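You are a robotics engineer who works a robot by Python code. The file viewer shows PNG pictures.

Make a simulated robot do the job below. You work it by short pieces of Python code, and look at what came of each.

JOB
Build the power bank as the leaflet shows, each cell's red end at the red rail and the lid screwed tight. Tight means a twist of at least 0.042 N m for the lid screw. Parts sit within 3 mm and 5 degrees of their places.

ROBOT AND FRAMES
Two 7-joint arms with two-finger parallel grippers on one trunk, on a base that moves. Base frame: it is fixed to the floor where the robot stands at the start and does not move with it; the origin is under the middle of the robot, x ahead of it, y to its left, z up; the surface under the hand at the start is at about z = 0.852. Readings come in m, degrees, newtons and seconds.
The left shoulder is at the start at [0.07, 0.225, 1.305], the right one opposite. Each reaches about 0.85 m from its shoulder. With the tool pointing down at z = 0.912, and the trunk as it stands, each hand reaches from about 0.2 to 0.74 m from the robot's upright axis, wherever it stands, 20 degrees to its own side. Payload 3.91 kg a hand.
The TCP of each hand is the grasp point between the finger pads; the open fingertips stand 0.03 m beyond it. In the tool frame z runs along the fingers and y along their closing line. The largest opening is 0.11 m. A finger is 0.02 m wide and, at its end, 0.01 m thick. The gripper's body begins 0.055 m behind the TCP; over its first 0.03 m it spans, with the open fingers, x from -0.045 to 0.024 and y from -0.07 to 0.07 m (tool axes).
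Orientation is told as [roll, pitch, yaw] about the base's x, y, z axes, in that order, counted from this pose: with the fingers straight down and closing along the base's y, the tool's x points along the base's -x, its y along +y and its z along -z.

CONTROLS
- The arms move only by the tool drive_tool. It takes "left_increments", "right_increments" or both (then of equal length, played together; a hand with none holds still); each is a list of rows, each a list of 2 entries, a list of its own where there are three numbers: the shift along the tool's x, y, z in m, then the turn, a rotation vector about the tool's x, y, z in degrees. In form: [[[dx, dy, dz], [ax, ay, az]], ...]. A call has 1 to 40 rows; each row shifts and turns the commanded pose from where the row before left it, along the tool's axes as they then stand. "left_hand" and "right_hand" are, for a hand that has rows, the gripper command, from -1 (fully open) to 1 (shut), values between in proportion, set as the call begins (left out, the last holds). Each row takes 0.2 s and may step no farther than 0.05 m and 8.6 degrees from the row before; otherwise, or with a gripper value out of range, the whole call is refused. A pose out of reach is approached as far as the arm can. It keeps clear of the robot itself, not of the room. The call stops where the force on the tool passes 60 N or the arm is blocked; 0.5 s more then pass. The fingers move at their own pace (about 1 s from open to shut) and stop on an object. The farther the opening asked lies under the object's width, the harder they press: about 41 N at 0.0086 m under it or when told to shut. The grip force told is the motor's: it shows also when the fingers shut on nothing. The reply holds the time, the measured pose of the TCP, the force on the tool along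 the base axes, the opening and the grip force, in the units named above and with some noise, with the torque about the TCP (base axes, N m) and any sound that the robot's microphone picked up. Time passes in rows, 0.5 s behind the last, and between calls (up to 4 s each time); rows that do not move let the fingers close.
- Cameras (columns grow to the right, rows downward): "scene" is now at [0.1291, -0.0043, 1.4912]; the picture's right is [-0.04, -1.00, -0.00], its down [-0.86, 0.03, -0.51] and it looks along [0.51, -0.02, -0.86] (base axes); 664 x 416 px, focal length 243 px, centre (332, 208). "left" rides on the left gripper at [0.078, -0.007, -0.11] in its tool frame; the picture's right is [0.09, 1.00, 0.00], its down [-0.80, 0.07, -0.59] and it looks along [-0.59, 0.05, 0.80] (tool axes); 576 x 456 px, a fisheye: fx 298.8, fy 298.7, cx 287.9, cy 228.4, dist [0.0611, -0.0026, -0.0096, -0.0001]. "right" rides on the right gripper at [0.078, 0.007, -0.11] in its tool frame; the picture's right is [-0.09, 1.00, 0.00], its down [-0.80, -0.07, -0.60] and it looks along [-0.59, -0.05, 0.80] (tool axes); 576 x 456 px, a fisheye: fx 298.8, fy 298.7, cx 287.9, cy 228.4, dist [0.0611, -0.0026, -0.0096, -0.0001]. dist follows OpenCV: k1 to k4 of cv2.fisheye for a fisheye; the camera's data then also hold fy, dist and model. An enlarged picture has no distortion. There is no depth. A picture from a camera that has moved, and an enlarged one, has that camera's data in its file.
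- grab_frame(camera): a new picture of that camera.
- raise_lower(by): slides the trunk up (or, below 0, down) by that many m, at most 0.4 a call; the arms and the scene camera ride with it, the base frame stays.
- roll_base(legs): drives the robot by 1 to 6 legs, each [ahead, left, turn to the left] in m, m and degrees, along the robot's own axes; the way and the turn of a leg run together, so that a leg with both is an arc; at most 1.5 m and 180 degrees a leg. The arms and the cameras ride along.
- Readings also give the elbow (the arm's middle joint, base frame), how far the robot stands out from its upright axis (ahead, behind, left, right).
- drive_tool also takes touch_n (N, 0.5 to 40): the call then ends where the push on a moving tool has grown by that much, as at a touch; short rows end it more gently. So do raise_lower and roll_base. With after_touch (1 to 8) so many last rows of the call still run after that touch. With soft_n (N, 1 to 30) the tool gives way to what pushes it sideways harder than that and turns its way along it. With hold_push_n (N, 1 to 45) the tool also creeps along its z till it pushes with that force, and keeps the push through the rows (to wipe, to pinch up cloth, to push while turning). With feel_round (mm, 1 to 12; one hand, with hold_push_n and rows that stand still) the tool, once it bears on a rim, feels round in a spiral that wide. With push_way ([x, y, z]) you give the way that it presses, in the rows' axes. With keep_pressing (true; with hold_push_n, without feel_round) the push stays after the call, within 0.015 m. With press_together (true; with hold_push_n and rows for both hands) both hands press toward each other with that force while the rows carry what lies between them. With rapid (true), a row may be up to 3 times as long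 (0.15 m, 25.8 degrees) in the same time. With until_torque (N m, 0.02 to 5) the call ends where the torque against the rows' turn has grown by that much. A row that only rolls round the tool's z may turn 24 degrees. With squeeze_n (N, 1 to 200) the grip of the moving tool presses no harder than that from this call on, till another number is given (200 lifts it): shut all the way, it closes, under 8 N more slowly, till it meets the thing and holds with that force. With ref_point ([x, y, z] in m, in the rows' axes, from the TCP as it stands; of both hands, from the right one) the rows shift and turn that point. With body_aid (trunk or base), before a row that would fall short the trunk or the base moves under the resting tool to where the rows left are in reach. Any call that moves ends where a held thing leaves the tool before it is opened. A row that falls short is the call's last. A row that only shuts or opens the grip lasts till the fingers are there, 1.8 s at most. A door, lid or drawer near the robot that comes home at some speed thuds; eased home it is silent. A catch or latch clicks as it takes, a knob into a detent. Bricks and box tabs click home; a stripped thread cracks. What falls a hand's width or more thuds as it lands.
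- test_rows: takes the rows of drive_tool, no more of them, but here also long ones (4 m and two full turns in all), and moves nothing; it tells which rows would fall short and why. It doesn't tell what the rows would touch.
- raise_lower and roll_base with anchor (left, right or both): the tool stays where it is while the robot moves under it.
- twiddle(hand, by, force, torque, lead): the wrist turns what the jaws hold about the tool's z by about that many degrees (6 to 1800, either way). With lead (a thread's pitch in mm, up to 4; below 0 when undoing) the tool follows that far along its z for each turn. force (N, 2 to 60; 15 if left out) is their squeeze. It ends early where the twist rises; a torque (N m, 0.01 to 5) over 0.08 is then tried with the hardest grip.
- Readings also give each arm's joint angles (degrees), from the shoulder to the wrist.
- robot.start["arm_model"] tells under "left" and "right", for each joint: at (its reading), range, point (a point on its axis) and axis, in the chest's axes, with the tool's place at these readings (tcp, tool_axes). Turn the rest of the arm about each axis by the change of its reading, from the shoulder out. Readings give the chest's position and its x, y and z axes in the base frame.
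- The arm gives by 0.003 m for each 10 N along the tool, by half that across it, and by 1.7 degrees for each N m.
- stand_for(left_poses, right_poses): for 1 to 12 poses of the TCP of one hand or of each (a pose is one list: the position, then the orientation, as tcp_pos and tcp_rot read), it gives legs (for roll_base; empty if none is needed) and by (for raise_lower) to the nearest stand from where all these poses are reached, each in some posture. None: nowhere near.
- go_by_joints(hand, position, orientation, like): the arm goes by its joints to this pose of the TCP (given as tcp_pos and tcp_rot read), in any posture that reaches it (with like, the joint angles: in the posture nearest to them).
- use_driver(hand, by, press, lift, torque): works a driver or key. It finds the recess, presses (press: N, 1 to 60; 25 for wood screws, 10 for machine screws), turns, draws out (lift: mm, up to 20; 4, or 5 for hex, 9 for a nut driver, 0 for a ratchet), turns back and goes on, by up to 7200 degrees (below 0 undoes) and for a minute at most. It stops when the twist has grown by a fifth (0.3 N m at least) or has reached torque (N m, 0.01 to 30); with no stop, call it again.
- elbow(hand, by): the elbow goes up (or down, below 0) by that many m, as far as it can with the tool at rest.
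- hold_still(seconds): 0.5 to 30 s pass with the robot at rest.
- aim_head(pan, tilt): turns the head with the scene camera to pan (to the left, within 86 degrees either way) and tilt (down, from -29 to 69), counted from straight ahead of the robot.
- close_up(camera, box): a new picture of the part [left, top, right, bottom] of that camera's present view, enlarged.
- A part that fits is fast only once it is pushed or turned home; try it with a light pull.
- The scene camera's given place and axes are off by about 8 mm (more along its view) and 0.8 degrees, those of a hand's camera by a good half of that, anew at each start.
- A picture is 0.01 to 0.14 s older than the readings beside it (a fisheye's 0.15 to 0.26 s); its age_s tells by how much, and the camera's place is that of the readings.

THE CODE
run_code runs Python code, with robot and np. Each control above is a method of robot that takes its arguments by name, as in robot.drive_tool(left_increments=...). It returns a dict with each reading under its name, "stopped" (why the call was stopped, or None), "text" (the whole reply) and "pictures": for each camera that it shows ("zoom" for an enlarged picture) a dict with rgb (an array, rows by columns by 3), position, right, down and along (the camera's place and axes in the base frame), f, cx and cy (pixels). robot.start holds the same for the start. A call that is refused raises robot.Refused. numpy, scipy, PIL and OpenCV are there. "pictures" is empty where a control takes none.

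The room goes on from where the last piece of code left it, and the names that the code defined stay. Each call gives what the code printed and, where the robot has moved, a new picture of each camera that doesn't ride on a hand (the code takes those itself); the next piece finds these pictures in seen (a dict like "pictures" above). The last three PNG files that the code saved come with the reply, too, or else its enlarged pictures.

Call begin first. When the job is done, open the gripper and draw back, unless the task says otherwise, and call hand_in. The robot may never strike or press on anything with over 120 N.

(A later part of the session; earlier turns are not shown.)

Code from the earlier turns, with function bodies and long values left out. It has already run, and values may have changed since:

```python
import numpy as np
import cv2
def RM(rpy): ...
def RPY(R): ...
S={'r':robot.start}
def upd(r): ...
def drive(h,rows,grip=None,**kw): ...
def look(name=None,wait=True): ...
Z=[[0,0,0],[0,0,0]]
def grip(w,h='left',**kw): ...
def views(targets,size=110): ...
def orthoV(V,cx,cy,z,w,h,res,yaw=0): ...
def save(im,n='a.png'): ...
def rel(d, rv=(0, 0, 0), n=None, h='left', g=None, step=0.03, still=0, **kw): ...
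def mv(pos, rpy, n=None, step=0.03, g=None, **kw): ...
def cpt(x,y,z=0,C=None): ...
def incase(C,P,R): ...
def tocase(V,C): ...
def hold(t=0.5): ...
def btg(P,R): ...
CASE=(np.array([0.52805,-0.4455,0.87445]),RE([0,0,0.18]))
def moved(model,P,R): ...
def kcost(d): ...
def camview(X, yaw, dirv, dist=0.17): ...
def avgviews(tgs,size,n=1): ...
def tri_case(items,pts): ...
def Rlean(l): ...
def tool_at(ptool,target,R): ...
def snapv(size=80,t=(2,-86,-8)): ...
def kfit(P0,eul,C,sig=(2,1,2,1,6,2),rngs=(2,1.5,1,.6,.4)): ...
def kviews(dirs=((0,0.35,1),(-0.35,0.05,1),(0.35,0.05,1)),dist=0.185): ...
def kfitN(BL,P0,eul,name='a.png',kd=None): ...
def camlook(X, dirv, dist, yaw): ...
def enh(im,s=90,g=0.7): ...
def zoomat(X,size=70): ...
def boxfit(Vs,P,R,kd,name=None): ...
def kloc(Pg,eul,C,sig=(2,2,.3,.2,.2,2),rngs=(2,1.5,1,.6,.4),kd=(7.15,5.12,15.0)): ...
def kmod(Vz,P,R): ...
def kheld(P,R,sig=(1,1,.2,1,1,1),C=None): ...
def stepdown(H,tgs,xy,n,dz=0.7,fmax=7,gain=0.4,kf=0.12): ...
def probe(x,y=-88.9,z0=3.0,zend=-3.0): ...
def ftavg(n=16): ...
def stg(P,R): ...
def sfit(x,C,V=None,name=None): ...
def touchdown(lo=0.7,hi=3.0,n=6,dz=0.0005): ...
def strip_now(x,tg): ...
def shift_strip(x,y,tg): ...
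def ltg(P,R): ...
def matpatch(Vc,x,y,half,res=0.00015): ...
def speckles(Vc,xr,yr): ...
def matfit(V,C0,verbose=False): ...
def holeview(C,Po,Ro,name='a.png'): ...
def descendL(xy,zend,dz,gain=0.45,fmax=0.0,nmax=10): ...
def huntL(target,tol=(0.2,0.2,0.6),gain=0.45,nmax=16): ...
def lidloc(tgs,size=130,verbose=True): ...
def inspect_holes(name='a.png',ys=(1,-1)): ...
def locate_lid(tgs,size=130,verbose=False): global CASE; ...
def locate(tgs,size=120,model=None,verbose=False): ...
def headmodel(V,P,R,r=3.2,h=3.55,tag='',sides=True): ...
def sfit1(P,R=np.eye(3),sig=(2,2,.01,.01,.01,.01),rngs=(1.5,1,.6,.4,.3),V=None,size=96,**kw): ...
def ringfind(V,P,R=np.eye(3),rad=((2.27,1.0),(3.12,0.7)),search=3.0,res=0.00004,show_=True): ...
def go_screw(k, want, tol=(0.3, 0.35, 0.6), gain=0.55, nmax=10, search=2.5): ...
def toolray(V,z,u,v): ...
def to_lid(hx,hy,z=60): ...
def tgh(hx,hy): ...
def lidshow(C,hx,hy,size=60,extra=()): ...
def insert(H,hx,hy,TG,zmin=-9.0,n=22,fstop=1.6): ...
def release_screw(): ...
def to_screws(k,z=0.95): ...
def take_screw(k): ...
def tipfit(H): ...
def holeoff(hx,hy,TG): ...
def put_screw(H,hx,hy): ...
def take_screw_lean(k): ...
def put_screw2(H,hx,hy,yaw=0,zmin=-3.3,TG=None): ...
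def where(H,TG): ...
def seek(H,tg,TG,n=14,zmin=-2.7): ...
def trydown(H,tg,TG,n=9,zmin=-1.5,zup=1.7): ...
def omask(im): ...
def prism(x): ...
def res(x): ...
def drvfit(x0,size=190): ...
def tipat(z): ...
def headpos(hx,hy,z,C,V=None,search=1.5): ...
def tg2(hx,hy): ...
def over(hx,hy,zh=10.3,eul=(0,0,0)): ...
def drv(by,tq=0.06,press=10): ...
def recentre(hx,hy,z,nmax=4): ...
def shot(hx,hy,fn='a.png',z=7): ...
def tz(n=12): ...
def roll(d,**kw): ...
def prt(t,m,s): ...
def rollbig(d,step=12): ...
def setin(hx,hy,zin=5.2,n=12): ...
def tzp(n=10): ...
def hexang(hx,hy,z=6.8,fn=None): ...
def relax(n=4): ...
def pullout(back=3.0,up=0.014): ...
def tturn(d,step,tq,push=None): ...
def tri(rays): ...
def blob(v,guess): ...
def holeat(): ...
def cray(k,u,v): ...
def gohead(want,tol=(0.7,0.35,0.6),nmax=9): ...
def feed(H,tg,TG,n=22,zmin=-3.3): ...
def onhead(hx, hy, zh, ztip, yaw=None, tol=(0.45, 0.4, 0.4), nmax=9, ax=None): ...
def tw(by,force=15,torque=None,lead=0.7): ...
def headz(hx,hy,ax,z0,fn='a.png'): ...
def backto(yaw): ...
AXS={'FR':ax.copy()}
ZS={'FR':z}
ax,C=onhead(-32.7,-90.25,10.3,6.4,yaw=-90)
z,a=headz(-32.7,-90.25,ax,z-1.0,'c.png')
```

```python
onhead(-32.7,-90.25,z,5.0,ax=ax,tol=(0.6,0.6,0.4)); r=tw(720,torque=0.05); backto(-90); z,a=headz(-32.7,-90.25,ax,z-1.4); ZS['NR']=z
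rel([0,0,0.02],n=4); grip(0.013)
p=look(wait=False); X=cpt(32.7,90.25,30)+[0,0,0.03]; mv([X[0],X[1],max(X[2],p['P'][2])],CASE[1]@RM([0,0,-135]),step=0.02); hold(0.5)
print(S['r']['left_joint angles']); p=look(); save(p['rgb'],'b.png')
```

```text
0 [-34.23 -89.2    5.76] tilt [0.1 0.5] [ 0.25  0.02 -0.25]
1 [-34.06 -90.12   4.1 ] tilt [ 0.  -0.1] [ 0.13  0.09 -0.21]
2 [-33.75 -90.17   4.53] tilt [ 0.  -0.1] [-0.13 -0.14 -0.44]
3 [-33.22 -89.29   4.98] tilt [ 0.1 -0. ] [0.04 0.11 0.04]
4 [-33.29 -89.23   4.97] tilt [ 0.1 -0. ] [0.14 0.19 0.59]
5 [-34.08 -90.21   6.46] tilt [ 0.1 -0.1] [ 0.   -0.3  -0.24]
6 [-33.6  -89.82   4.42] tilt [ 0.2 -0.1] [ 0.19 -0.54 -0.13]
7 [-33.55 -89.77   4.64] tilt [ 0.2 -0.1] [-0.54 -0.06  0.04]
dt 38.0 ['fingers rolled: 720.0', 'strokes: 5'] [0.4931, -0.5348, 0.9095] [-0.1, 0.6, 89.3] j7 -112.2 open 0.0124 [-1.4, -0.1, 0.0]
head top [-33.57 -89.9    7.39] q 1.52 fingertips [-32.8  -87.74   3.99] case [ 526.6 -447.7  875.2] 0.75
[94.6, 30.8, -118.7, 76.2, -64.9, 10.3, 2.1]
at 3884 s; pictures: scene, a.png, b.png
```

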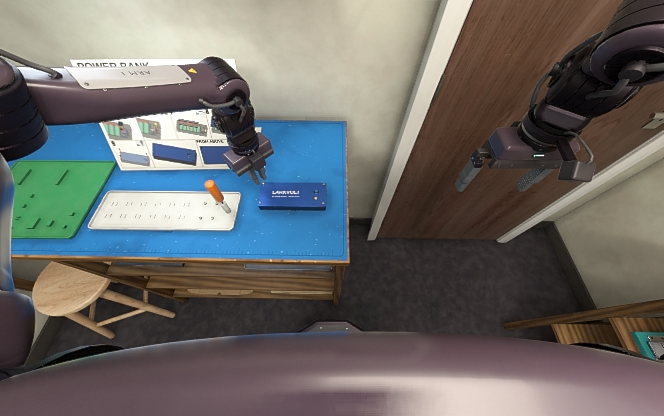

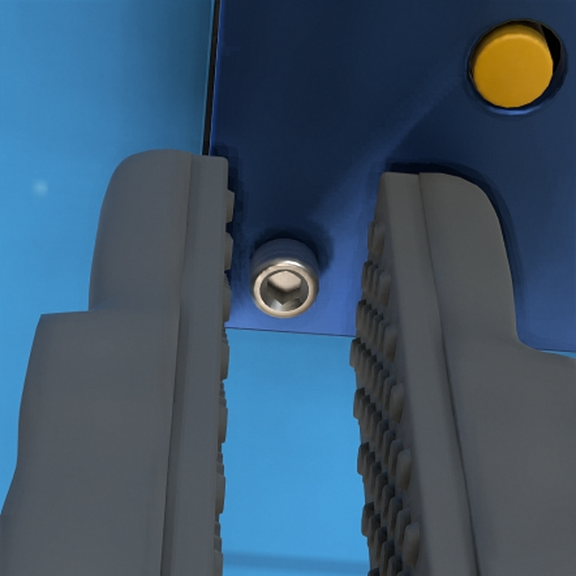

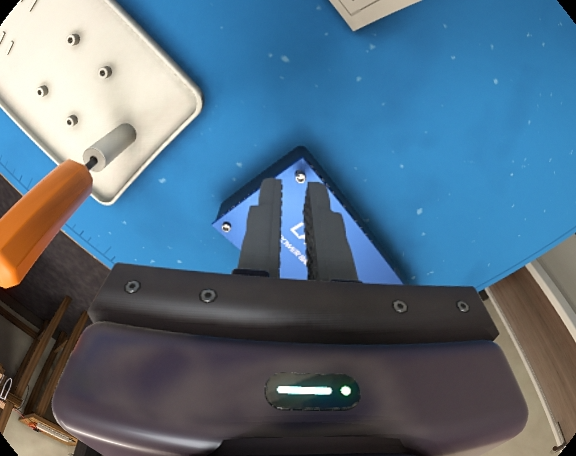

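```python
ax,C=onhead(32.7,90.25,10.3,6.2,yaw=-110,tol=(0.6,0.6,0.5))
z,a=headz(32.7,90.25,ax,10.3,'b.png'); r=tw(720,torque=0.05); backto(-110); z,a=headz(32.7,90.25,ax,z-1.2,'c.png')
```

```text
head [33.42 89.93] 1.67
0 [34.63 91.49 18.04] tilt [ 0.3 -0.1] [ 0.19 -0.08  0.32]
1 [34.39 91.09  7.18] tilt [ 0.3 -0.2] [ 0.46  0.07 -0.01]
2 [33.26 90.35  6.08] tilt [ 0.3 -0.1] [ 0.27  0.19 -0.28]
head top [33.44 89.93 10.43] q 1.74 fingertips [33.14 90.2   5.88] case [ 526.9 -449.5  874.7] 0.87
dt 37.0 ['fingers rolled: 720.0', 'strokes: 5'] [0.5567, -0.3584, 0.9074] [0.0, 0.0, 70.3] j7 -155.7 open 0.0126 [0.8, -0.5, -0.1]
head top [33.63 89.88  9.01] q 1.73 fingertips [33.12 91.45  4.16] case [ 525.8 -450.5  874.7] 0.54
at 3933 s; pictures: scene, b.png, c.png
```

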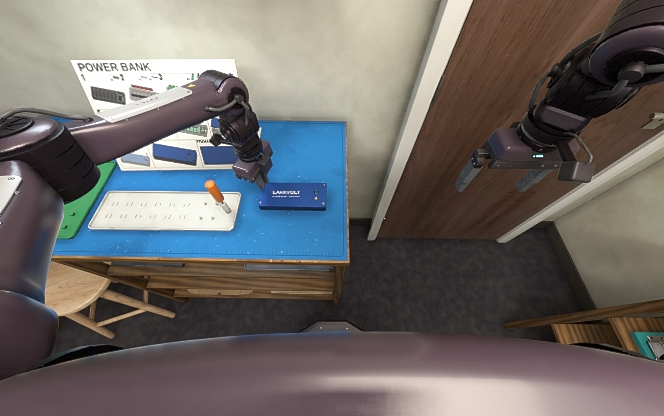

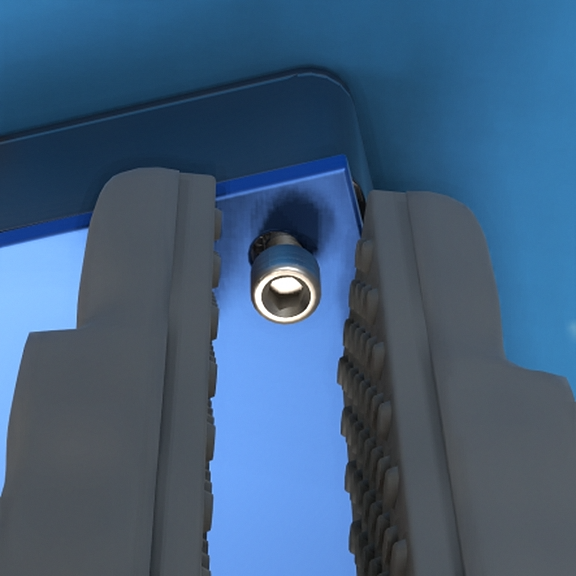

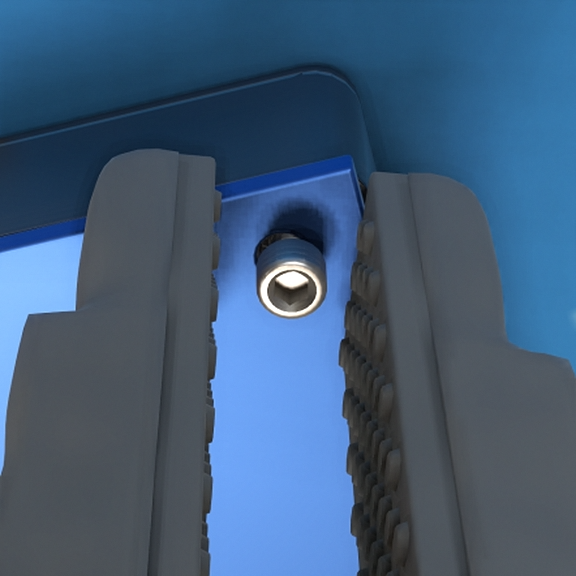

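```python
ax=np.array([33.6,89.9]); AXS['FL']=ax.copy()
onhead(32.7,90.25,z,5.2,ax=ax,tol=(0.6,0.6,0.45)); r=tw(720,torque=0.05); backto(-110); z,a=headz(32.7,90.25,ax,z-1.4,'c.png'); ZS['FL']=z
```

```text
0 [33.06 91.5   4.14] tilt [ 0.2 -0.2] [-0.23 -0.42 -0.09]
1 [33.63 90.47  4.42] tilt [ 0.3 -0.2] [-0.23  0.04 -0.15]
2 [33.02 90.14  4.86] tilt [ 0.3 -0.2] [-0.41  0.2   0.44]
3 [33.04 90.14  4.83] tilt [ 0.3 -0.2] [-0.17 -0.09 -0.1 ]
4 [33.07 90.16  4.89] tilt [ 0.3 -0.2] [-0.71 -0.05 -0.08]
dt 37.5 ['fingers rolled: 720.0', 'strokes: 5'] [0.5568, -0.3598, 0.9101] [0.4, 0.2, 68.9] j7 -162.1 open 0.0122 [-0.3, -0.5, -0.8]
head top [33.66 89.89  7.8 ] q 1.67 fingertips [33.05 89.79  6.01] case [ 525.9 -450.9  874.6] 0.36
at 3980 s; pictures: scene, c.png
```

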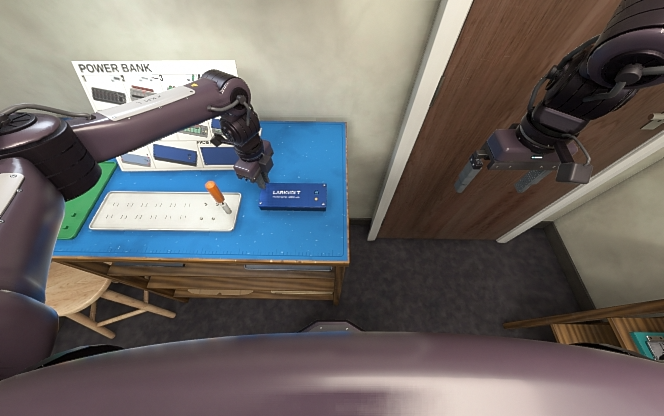

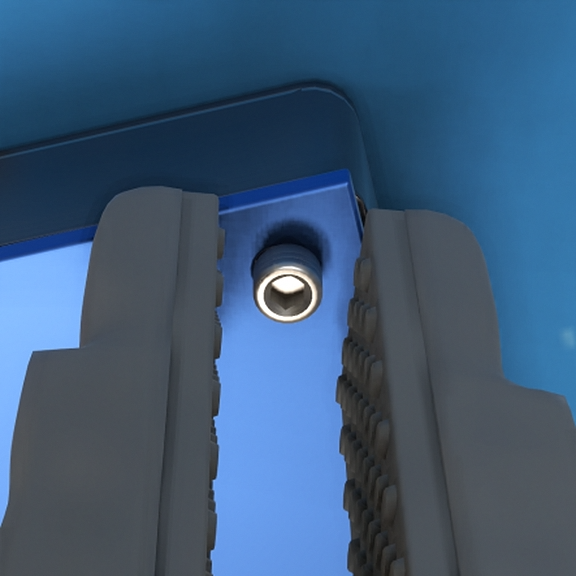

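```python
def sock(hx,hy,ax,z=7.0):
    V,C=locate(tg2(hx,hy),120); X=cpt(ax[0],ax[1],z,C); Vq=views([X],72); P,im,q=ringfind(Vq,X,C[1],search=1.3)
    Vl=tocase(Vq,(P,C[1])); res=0.00002; n=170; o=orthoV(Vl[1:],0,0,0,(2*n+1)*res,(2*n+1)*res,res)
    g=cv2.GaussianBlur(o.astype(np.float32).mean(2),(0,0),3); gx=cv2.Sobel(g,cv2.CV_32F,1,0); gy=cv2.Sobel(g,cv2.CV_32F,0,1)
    yy,xx=np.mgrid[-n:n+1,-n:n+1]; m=np.hypot(xx,yy)*0.02<1.8; th=np.arctan2(-gx,-gy); w=np.hypot(gx,gy)
    s=(w*np.exp(6j*th))[m].sum(); ang=(np.degrees(np.angle(s))/6+30)%60
    oc=C[1].T@(np.array(Vq[1]['position'])-C[0])*1000; b=incase(C,P,C[1])[0]; d=b-oc; t=(np.array(ax)-oc[:2])@d[:2]/(d[:2]@d[:2])
    print('socket angle %.1f (q %.2f) head z %.2f'%(ang,abs(s)/w[m].sum(),(oc+t*d)[2]),'yaw',S['r']['left_tcp_rot'][2],'case',(C[0][:2]*1000).round(1),round(RPY(C[1])[2]%360-180,2)); return ang,o,Vq[1]['rgb']
def fturn(d,step,tq):
    n=int(round(abs(d)/step)); y0=S['r']['left_tcp_rot'][2]
    r=upd(robot.drive_tool(left_increments=[[[0,0,0],[0,0,np.sign(d)*step]]]*n,until_torque=tq))
    L=r['text'].split('\n'); ex=[l for l in L if not l.split(':')[0].startswith(('left','right','clock','trunk','robot','stands','chest','head','stopped'))]
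    print('turn',d,'step',step,'tq',tq,'yaw',y0,'->',r['left_tcp_rot'][2],'STOP' if r['stopped'] else 'no stop',(r['stopped'] or '')[:60],r['left_wrist_torque'],r['left_ft_force'],ex); return r
def pinch(f=30):
    drive('left',[Z],1.0,squeeze_n=f); hold(0.6); print('pinch',S['r']['left_opening'],S['r']['left_grip_force'],S['r']['left_mean force'])
hx,hy=32.7,90.25
for k in range(4):
    backto(-100); onhead(hx,hy,7.3,3.9,ax=ax,tol=(0.6,0.55,0.4),nmax=6); sock(hx,hy,ax); pinch(25)
    r=fturn(140,4,0.03); m,s=tz(8); prt('',m,s)
    if r['stopped']: break
    grip(0.012); hold(0.5); sock(hx,hy,ax)
ang,o,im=sock(hx,hy,ax); save(im,'a.png'); save(cv2.resize(o,(600,600)),'b.png')
```

```text
0 [33.31 89.59  5.51] tilt [ 0.2 -0.5] [ 0.28 -0.19  0.24]
1 [33.24 90.58  5.61] tilt [ 0.2 -0.2] [ 0.1  -0.16  0.  ]
2 [33.4  89.74  3.83] tilt [ 0.2 -0.1] [-0.04 -0.03  0.1 ]
socket angle 11.3 (q 0.39) head z 7.48 yaw -100.0 case [ 525.7 -449.5] 0.33
pinch 0.0053 22.5 [-1.22, -0.68, 0.02]
turn 140 step 4 tq 0.03 yaw -100.0 -> 120.1 no stop  [0.05, -0.02, 0.04] [2.4, 1.5, 0.0] []
 F [2.03 1.38 0.07] T [ 0.026 -0.06   0.02 ] sdTz 0.019 j7 -104.6 yaw 120.2
socket angle 56.5 (q 0.35) head z 7.49 yaw 120.2 case [ 524.7 -449.1] 0.24
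0 [33.67 88.42  4.02] tilt [-0.1 -0.2] [-0.37  0.1   0.07]
1 [34.12 90.84  3.14] tilt [-0.1 -0.2] [0.45 0.33 0.28]
2 [33.53 89.84  4.46] tilt [-0.1 -0.2] [-0.19  0.03  0.08]
3 [33.8  90.91  3.65] tilt [-0.1 -0.2] [0.1  0.07 0.45]
4 [33.13 90.35  3.87] tilt [-0.1 -0.3] [-0.38  0.11 -0.16]
socket angle 0.6 (q 0.23) head z 7.27 yaw -100.4 case [ 526.2 -449.9] 0.34
pinch 0.0055 25.1 [1.8, 0.93, 0.1]
turn 140 step 4 tq 0.03 yaw -100.4 -> 124.8 STOP stopped in row 35 (left hand): the torque grew by the amount [0.01, 0.01, -0.04] [-1.6, 1.1, 0.2] []
 F [-0.45  1.4  -0.58] T [ 0.031  0.018 -0.005] sdTz 0.019 j7 -101.2 yaw 124.9
socket angle 53.9 (q 0.32) head z 7.48 yaw 124.9 case [ 524.5 -449.1] 0.38
at 4023 s; pictures: scene, a.png, b.png
```

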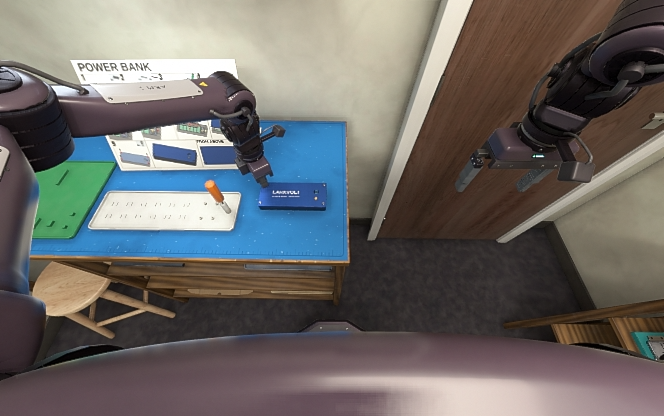

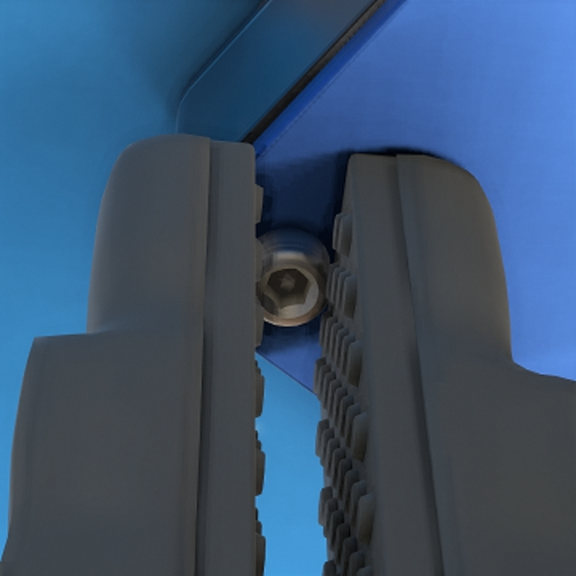

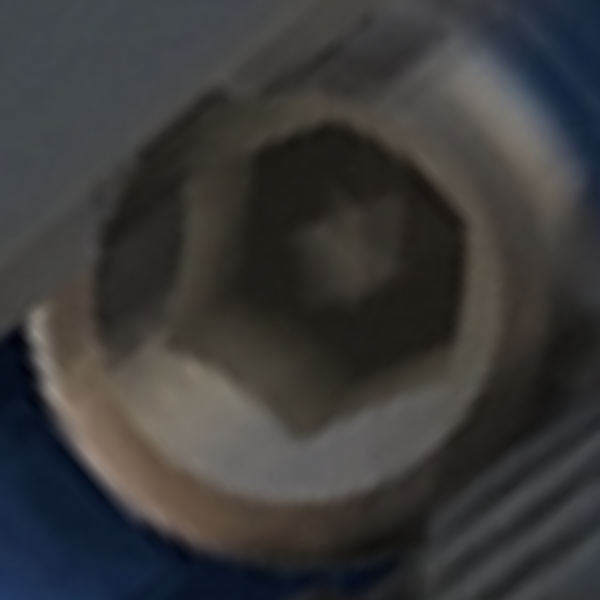

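```python
drive('left',[Z,Z],1.0,squeeze_n=200); hold(0.5); print(S['r']['left_opening'],S['r']['left_grip_force'])
r=fturn(44,2,0.05); m,s=tz(12); prt('',m,s); ang,o,im=sock(hx,hy,ax); save(im,'a.png'); save(cv2.resize(o,(600,600)),'b.png')
```

```text
0.0052 40.8
turn 44 step 2 tq 0.05 yaw 124.9 -> 116.3 STOP stopped in row 6 (left hand): the torque grew by the amount  [0.01, 0.03, 0.01] [-0.8, -1.0, -0.9] []
 F [-0.9  -1.47 -1.01] T [-0.041  0.027 -0.002] sdTz 0.013 j7 -109.1 yaw 116.3
socket angle 45.5 (q 0.32) head z 7.21 yaw 116.3 case [ 525.  -448.9] 0.3
at 4033 s; pictures: scene, a.png, b.png
```

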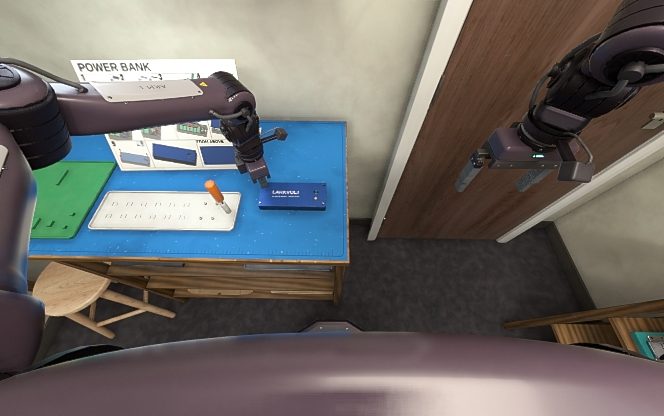

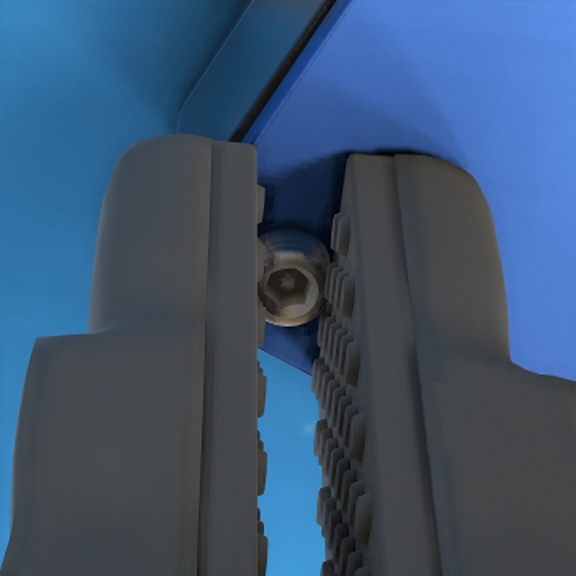

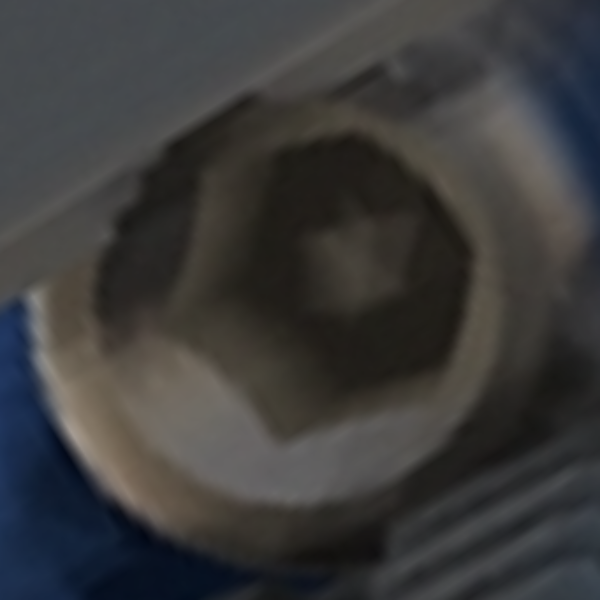

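```python
for i in range(5):
    r=drive('left',[[[0,0,0],[0,0,1.0]]]); t1=r['left_wrist_torque'][2]; A=[]
    for j in range(12): hold(0.5); A.append(S['r']['left_wrist_torque'][2])
    print(i,S['r']['left_tcp_rot'][2],t1,np.round(A,2),'mean',np.mean(A).round(3),S['r']['left_mean force'])
    if np.mean(A)>0.05: break
ang,o,im=sock(hx,hy,ax); save(im,'a.png')
```

```text
0 115.8 -0.03 [-0.02 -0.01  0.    0.02  0.03  0.01 -0.02 -0.06 -0.01 -0.01 -0.04  0.  ] mean -0.009 [-0.55, 2.59, -0.3]
1 114.7 0.04 [ 0.   -0.01 -0.01  0.06 -0.01  0.02  0.03  0.01  0.07 -0.02 -0.02  0.02] mean 0.012 [1.29, 1.21, -0.49]
2 113.5 -0.02 [ 0.    0.02 -0.04  0.02 -0.01  0.   -0.04 -0.02 -0.01  0.03  0.   -0.02] mean -0.006 [-0.63, 0.75, -0.72]
3 112.6 -0.01 [ 0.05  0.01  0.01  0.03 -0.01  0.03  0.    0.02  0.01 -0.01 -0.03  0.  ] mean 0.009 [1.15, -1.04, -0.85]
4 111.7 0.02 [ 0.    0.01  0.    0.01  0.01  0.02 -0.04  0.   -0.03  0.01 -0.02  0.02] mean -0.001 [1.13, 1.43, -0.2]
socket angle 41.9 (q 0.32) head z 7.19 yaw 111.6 case [ 525.1 -449.7] 0.5
at 4068 s; pictures: scene, a.png
```

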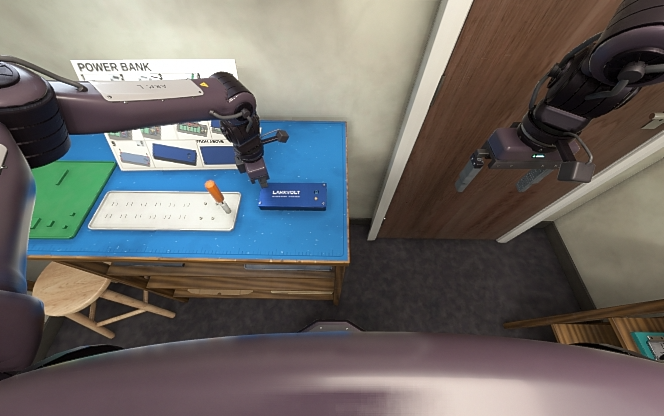

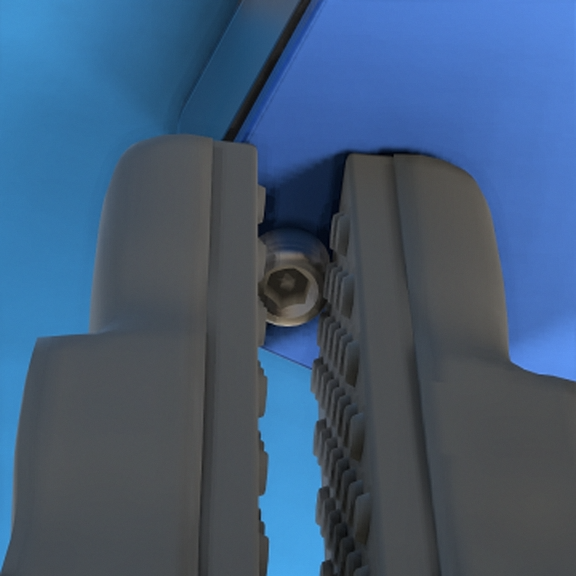

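```python
def stat(n=6):
    A=[]
    for j in range(n): hold(0.5); A.append(S['r']['left_wrist_torque'][2])
    return float(np.mean(A))
def yawnow():
    ps=S['r']['left_tcp_rot'][2]; return ps-360 if ps>20 else ps
def creep(ymin,step=7.0,target=0.03,safety=0.12):
    log=[]
    while yawnow()-step>ymin:
        n=max(1,int(np.ceil(step/3.5))); r=upd(robot.drive_tool(left_increments=[[[0,0,0],[0,0,step/n]]]*n,until_torque=safety))
        ex=[l for l in r['text'].split('\n') if not l.split(':')[0].startswith(('left','right','clock','trunk','robot','stands','chest','head','stopped'))]
        t=stat(5)
        if t>target*0.7 or r['stopped']: t=(t*5+stat(12)*12)/17
        log.append((round(yawnow()),round(t,3),)+(('S',) if r['stopped'] else ())+tuple(ex))
        if t>target or ex: print(log); return t
        if sum(len(l)>2 for l in log[-3:])==3: print('three stops',log); return t
    print(log); return None
t=creep(-290)
if t is None:
    for k in range(2):
        grip(0.012); hold(0.5); backto(-100); onhead(hx,hy,7.0,3.8,ax=ax,tol=(0.6,0.55,0.4),nmax=6); sock(hx,hy,ax); pinch(200)
        t=creep(-285)
        if t is not None: break
ang,o,im=sock(hx,hy,ax); save(im,'a.png')
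```

```text
[(-255, -0.024), (-262, -0.026), (-269, -0.018), (-276, -0.002), (-284, 0.004)]
0 [34.06 89.94  4.34] tilt [0.2 0.4] [ 0.28 -0.41 -0.21]
1 [34.33 89.28  3.32] tilt [ 0.1 -0.2] [ 0.24 -0.13  0.1 ]
2 [34.42 89.91  3.07] tilt [ 0.1 -0.1] [ 0.87 -0.51  2.11]
3 [34.3  90.79  3.01] tilt [ 0.1 -0.2] [0.34 0.08 0.07]
4 [33.75 88.49  3.27] tilt [ 0.2 -0.1] [0.26 0.46 0.08]
5 [34.22 90.91  5.01] tilt [ 0.1 -0.2] [-0.1  -0.17 -0.21]
6 [33.48 89.35  4.11] tilt [ 0.2 -0.2] [-0.02 -0.21  0.05]
socket angle 12.3 (q 0.38) head z 7.07 yaw -100.1 case [ 526.5 -450. ] 0.58
pinch 0.005 41.3 [1.31, 0.43, -0.24]
[(-107, -0.006), (-114, -0.016), (-121, -0.012), (-128, -0.016), (-135, -0.014), (-142, 0.01), (-149, -0.01), (-156, 0.006), (-163, -0.008), (-170, 0.004), (-177, -0.016), (-184, 0.002), (-191, 0.006), (-198, 0.01), (-205, -0.008), (-212, -0.016), (-219, -0.004), (-226, -0.004), (-233, 0.024), (-240, 0.004), (-247, 0.008), (-254, 0.032)]
socket angle 50.2 (q 0.32) head z 6.92 yaw 106.3 case [ 523.7 -450.6] 0.38
at 4185 s; pictures: scene, a.png
```

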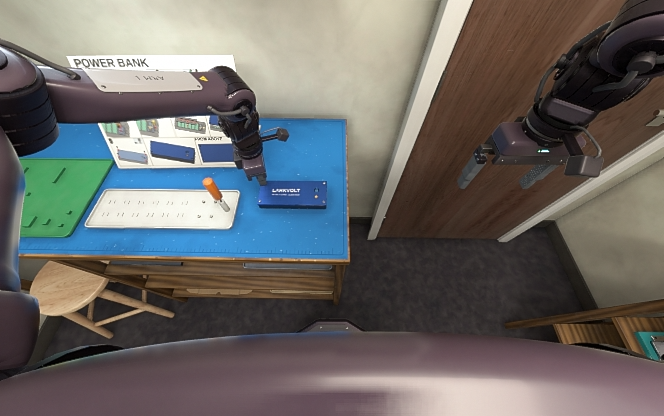

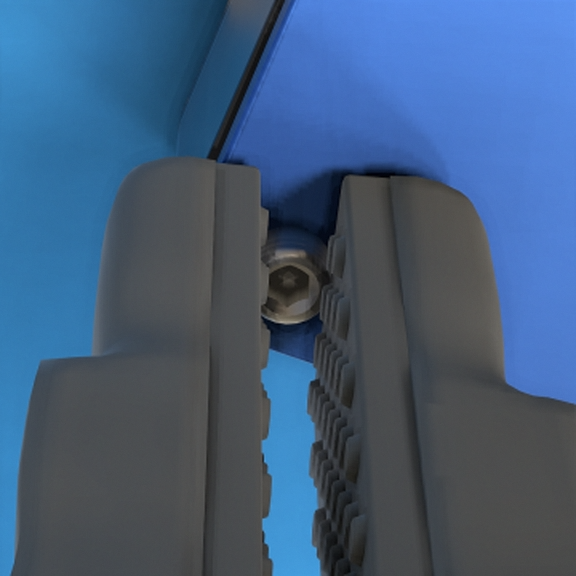

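```python
def fine(nmax=10,step=3.0,target=0.055,ymin=-292,n=14):
    for i in range(nmax):
        if yawnow()-step<ymin: print('range end'); return None
        r=drive('left',[[[0,0,0],[0,0,step/2]]]*2,until_torque=0.12); m,s=tz(n); ang,o,im=sock(hx,hy,ax)
        print('   Tz %.3f'%m[5],'F',m[:3].round(1),'rel %.1f'%((ang-yawnow())%60))
        if m[5]>target: return m[5]
t=fine(); ang,o,im=sock(hx,hy,ax); save(im,'a.png')
```

```text
socket angle 46.9 (q 0.32) head z 6.62 yaw 103.1 case [ 524.6 -451.1] 0.57
   Tz 0.036 F [ 1.4  1.4 -0. ] rel 3.8
socket angle 45.1 (q 0.25) head z 7.17 yaw 100.1 case [ 524.1 -451.3] 0.52
   Tz 0.018 F [-0.7 -1.4  0. ] rel 5.0
socket angle 39.0 (q 0.23) head z 7.07 yaw 97.2 case [ 523.7 -449.5] 0.47
   Tz 0.011 F [-0.4 -2.5 -0. ] rel 1.8
socket angle 34.8 (q 0.27) head z 6.65 yaw 94.1 case [ 523.7 -450. ] 0.74
   Tz 0.027 F [ 0.4 -1.  -0. ] rel 0.7
socket angle 33.4 (q 0.26) head z 6.84 yaw 91.3 case [ 523.3 -449.3] 0.79
   Tz 0.027 F [ 1.4 -0.8 -0. ] rel 2.1
socket angle 26.8 (q 0.22) head z 6.52 yaw 88.0 case [ 523.3 -450. ] 0.64
   Tz 0.021 F [-0.2  1.5  2.3] rel 58.8
socket angle 25.4 (q 0.39) head z 6.51 yaw 85.1 case [ 523.5 -449.8] 0.75
   Tz 0.029 F [-0.5 -1.   1.8] rel 0.3
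socket angle 23.7 (q 0.41) head z 6.65 yaw 82.2 case [ 524.7 -450.9] 0.53
   Tz 0.029 F [-0.6 -1.   0.1] rel 1.5
socket angle 20.4 (q 0.48) head z 6.51 yaw 78.9 case [ 524.7 -450.3] 0.41
   Tz 0.024 F [-0.6  1.3 -0.1] rel 1.5
socket angle 18.5 (q 0.45) head z 6.44 yaw 76.1 case [ 524.  -449.8] 0.28
   Tz 0.030 F [-0.9  2.8  1.8] rel 2.4
socket angle 18.7 (q 0.45) head z 6.51 yaw 76.1 case [ 524.  -449.8] 0.26
at 4275 s; pictures: scene, a.png
```

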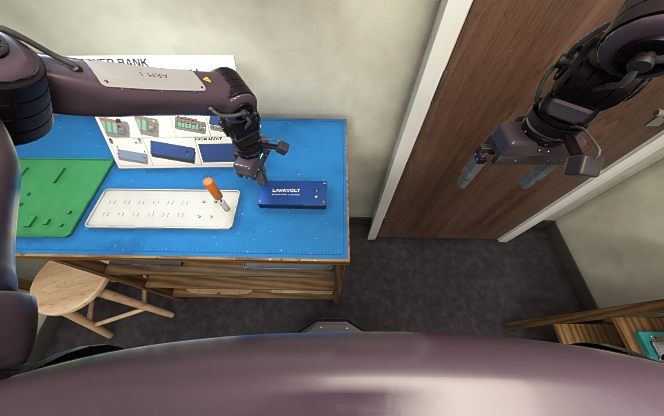

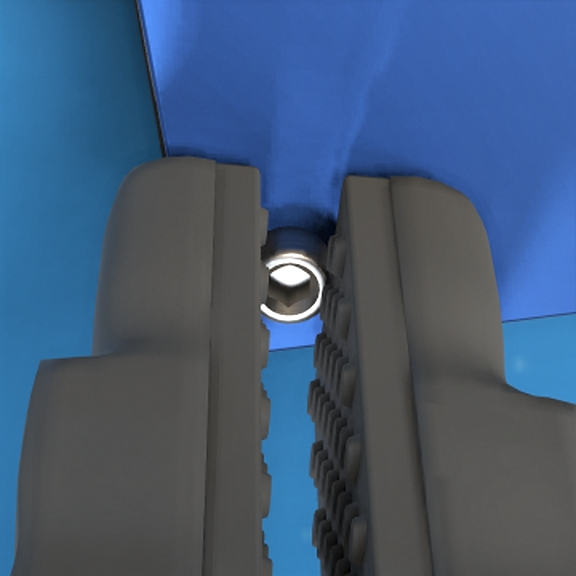

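```python
grip(0.012); hold(0.5); backto(-100); onhead(hx,hy,6.8,3.7,ax=ax,tol=(0.6,0.55,0.35),nmax=7); sock(hx,hy,ax); pinch(200); print('base',stat(12))
for tq in (0.02,0.03,0.04,0.05,0.06):
    r=fturn(6,1.0,tq); t=stat(12); print('   static %.3f'%t); sock(hx,hy,ax)
    if not r['stopped']: break
```

```text
0 [33.46 92.68  4.93] tilt [ 0.1 -0.1] [0.37 0.22 0.16]
1 [32.75 90.68  2.97] tilt [ 0.1 -0.1] [ 0.24 -0.09  0.31]
2 [33.48 89.87  3.79] tilt [ 0.1 -0.1] [ 0.14  0.25 -0.11]
socket angle 19.8 (q 0.51) head z 6.86 yaw -100.0 case [ 526.  -451.2] 0.33
pinch 0.0049 40.8 [0.6, 0.01, 0.52]
base 0.011666666666666667
turn 6 step 1.0 tq 0.02 yaw -100.0 -> -100.3 STOP stopped in row 2 (left hand): the torque grew by the amount  [0.03, 0.04, -0.01] [0.0, -0.4, 0.4] []
   static -0.000
socket angle 19.7 (q 0.47) head z 6.90 yaw -100.3 case [ 524.6 -451.4] 0.54
turn 6 step 1.0 tq 0.03 yaw -100.3 -> -100.5 STOP stopped in row 2 (left hand): the torque grew by the amount  [-0.01, 0.01, 0.0] [-0.3, 1.0, 0.5] []
   static -0.012
socket angle 19.7 (q 0.44) head z 6.83 yaw -100.5 case [ 525.1 -451.5] 0.49
turn 6 step 1.0 tq 0.04 yaw -100.5 -> -101.0 STOP stopped in row 2 (left hand): the torque grew by the amount  [0.05, 0.07, -0.01] [-0.5, 0.1, -0.4] []
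   static -0.002
socket angle 20.4 (q 0.36) head z 6.89 yaw -101.0 case [ 525.  -451.3] 0.4
turn 6 step 1.0 tq 0.05 yaw -101.0 -> -101.6 STOP stopped in row 3 (left hand): the torque grew by the amount  [0.01, 0.01, -0.02] [-1.4, 0.6, -0.2] []
   static 0.007
socket angle 19.1 (q 0.38) head z 6.83 yaw -101.6 case [ 525.1 -451.6] 0.28
turn 6 step 1.0 tq 0.06 yaw -101.6 -> -102.5 STOP stopped in row 3 (left hand): the torque grew by the amount  [-0.02, -0.07, -0.04] [0.1, -0.1, -0.4] []
   static 0.013
socket angle 17.8 (q 0.44) head z 6.74 yaw -102.5 case [ 525.4 -451.5] 0.33
at 4332 s; pictures: scene, 14315_zoom.png, 14316_zoom.png, 14319_zoom.png
```

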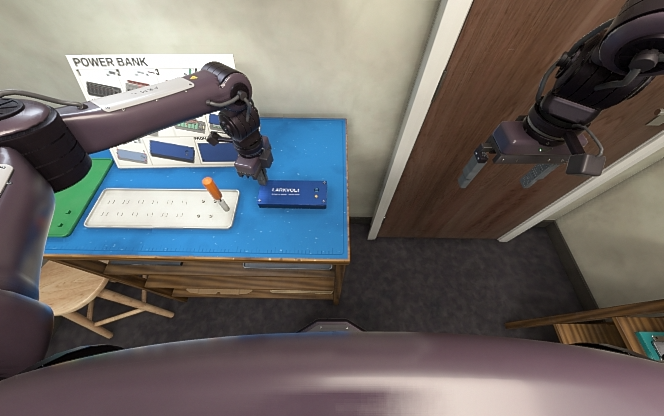

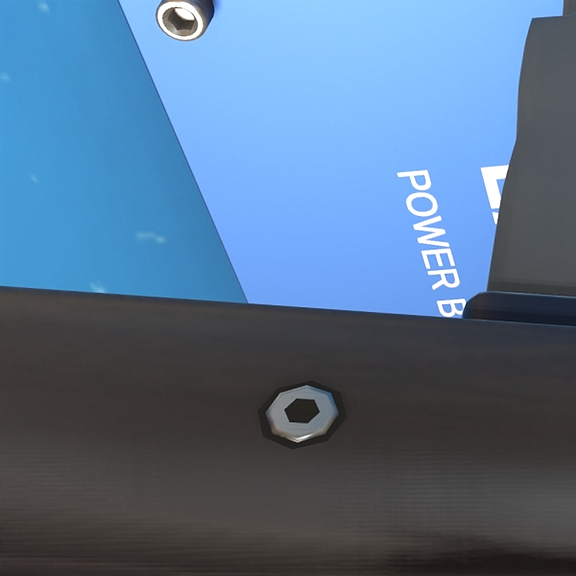

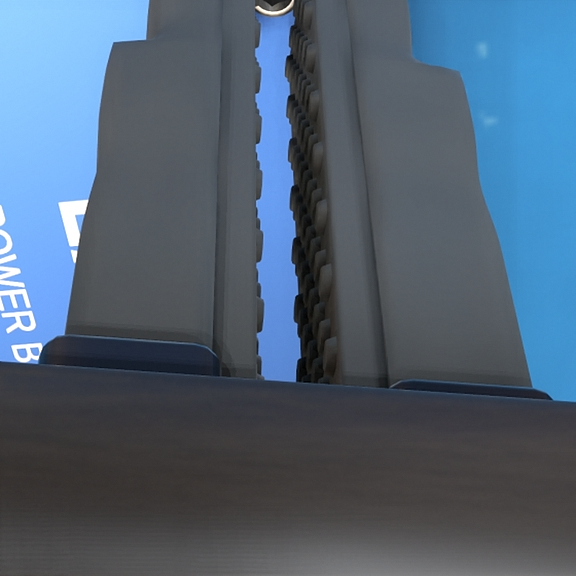

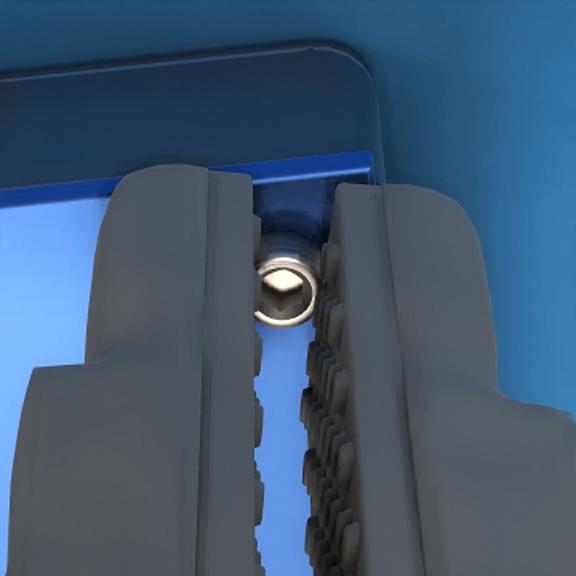

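```python
r=fturn(3,0.5,0.08); t=stat(12); print('   static %.3f'%t); ang,o,im=sock(hx,hy,ax); save(im,'a.png')
```

```text
turn 3 step 0.5 tq 0.08 yaw -102.5 -> -105.5 no stop  [-0.03, -0.01, 0.03] [0.1, -2.3, 0.3] []
   static 0.027
socket angle 16.0 (q 0.43) head z 6.82 yaw -105.5 case [ 524.9 -451.2] 0.32
at 4341 s; pictures: scene, a.png
```

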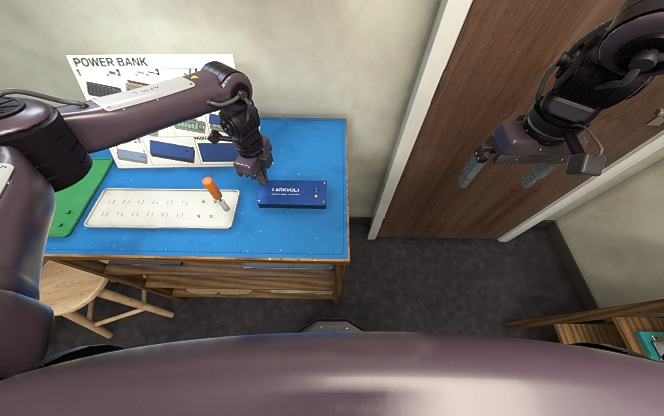

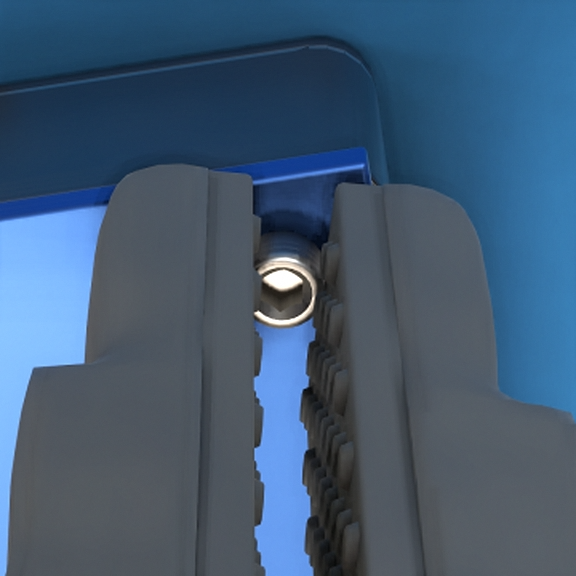

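```python
def slowtest(tq,step=0.1,d=3.0):
    fturn(2,0.5,0.02); b=stat(14); r=fturn(d,step,tq); t=stat(10); print('   base %.3f after %.3f'%(b,t)); return bool(r['stopped']),b
slowtest(0.045); slowtest(0.06); ang,o,im=sock(hx,hy,ax); save(im,'a.png')
```

```text
turn 2 step 0.5 tq 0.02 yaw -105.5 -> -105.7 STOP stopped in row 3 (left hand): the torque grew by the amount  [-0.08, 0.02, 0.0] [-0.8, -2.3, -0.2] []
turn 3.0 step 0.1 tq 0.045 yaw -105.6 -> -106.3 STOP stopped in row 7 (left hand): the torque grew by the amount  [0.0, 0.0, -0.01] [-2.1, 1.3, -0.6] []
   base 0.009 after 0.008
turn 2 step 0.5 tq 0.02 yaw -106.3 -> -106.5 STOP stopped in row 3 (left hand): the torque grew by the amount  [0.04, 0.04, 0.02] [-0.4, 1.0, 0.6] []
turn 3.0 step 0.1 tq 0.06 yaw -106.4 -> -109.4 no stop  [-0.02, -0.05, 0.02] [-0.4, 1.1, 0.2] []
   base 0.006 after 0.018
socket angle 12.9 (q 0.43) head z 6.87 yaw -109.4 case [ 525.4 -451.7] 0.15
at 4378 s; pictures: scene, a.png
```

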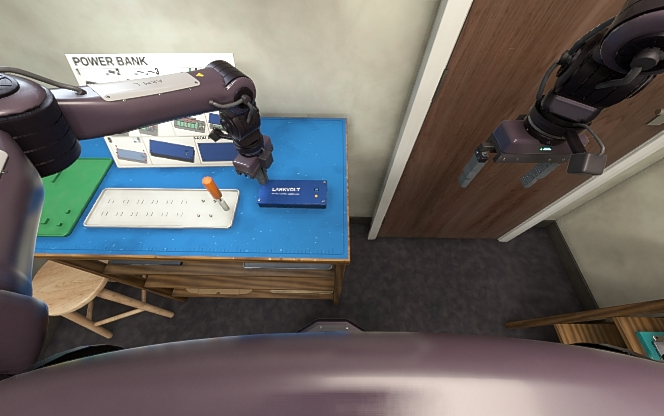

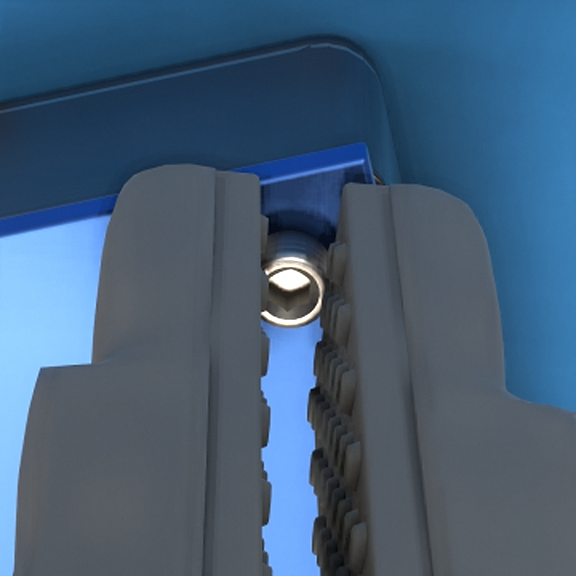

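```python
def slowtest(tq,step=0.15,d=3.0,quiet=True):
    def ft(d,step,tq):
        n=int(round(d/step)); y0=S['r']['left_tcp_rot'][2]
        r=upd(robot.drive_tool(left_increments=[[[0,0,0],[0,0,step]]]*n,until_torque=tq))
        ex=[l for l in r['text'].split('\n') if not l.split(':')[0].startswith(('left','right','clock','trunk','robot','stands','chest','head','stopped'))]
        if ex: print('!!',ex)
        return bool(r['stopped']),round((y0-r['left_tcp_rot'][2]+180)%360-180,1)
    s0=ft(2,0.5,0.02); b=stat(10); s=ft(d,step,tq); print('  slow test',tq,'base %.3f'%b,'pre',s0,'->',s); return s[0],b
for k in range(6):
    r=fturn(10,1.0,0.11); print('   static %.3f'%stat(10)); sock(hx,hy,ax)
    ok,b=slowtest(0.068)
    if ok or r['stopped']: break
ang,o,im=sock(hx,hy,ax); save(im,'a.png')
```

```text
turn 10 step 1.0 tq 0.11 yaw -109.4 -> -119.3 no stop  [0.0, -0.03, 0.02] [1.2, 0.6, -2.6] []
   static 0.036
socket angle 6.5 (q 0.36) head z 6.73 yaw -119.3 case [ 525.7 -452.4] 0.05
  slow test 0.068 base 0.026 pre (True, 0.4) -> (False, 2.7)
turn 10 step 1.0 tq 0.11 yaw -122.3 -> -132.4 no stop  [0.0, -0.01, 0.08] [-0.9, 2.4, 2.6] []
   static 0.040
socket angle 56.7 (q 0.38) head z 8.52 yaw -132.5 case [ 524.7 -450.5] -0.17
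  slow test 0.068 base 0.038 pre (True, 0.2) -> (False, 3.0)
turn 10 step 1.0 tq 0.11 yaw -135.7 -> -145.7 no stop  [-0.05, -0.07, 0.08] [0.1, -0.9, 2.5] []
   static 0.037
socket angle 45.4 (q 0.37) head z 6.51 yaw -145.8 case [ 525.4 -451.8] -0.52
  slow test 0.068 base 0.045 pre (True, 0.2) -> (False, 2.8)
turn 10 step 1.0 tq 0.11 yaw -148.8 -> -158.7 no stop  [0.0, -0.11, 0.05] [2.5, 1.5, 2.8] []
   static 0.030
socket angle 32.1 (q 0.41) head z 6.61 yaw -158.7 case [ 525.8 -452.3] -0.64
  slow test 0.068 base 0.036 pre (True, 0.1) -> (False, 2.9)
turn 10 step 1.0 tq 0.11 yaw -161.7 -> -171.6 no stop  [-0.03, -0.05, 0.05] [1.7, 1.6, 0.2] []
   static 0.067
socket angle 19.4 (q 0.39) head z 7.07 yaw -171.6 case [ 525.4 -451.2] -0.72
  slow test 0.068 base 0.042 pre (True, 0.6) -> (False, 2.9)
turn 10 step 1.0 tq 0.11 yaw -175.1 -> 175.2 no stop  [-0.01, -0.04, 0.11] [1.8, 1.8, 2.0] []
   static 0.076
socket angle 2.9 (q 0.23) head z 6.80 yaw 175.1 case [ 524.4 -452.8] -0.83
  slow test 0.068 base 0.045 pre (True, 0.3) -> (False, 2.9)
socket angle 3.5 (q 0.05) head z 7.74 yaw 171.9 case [ 524.2 -452.6] -0.93
at 4500 s; pictures: scene, a.png
```

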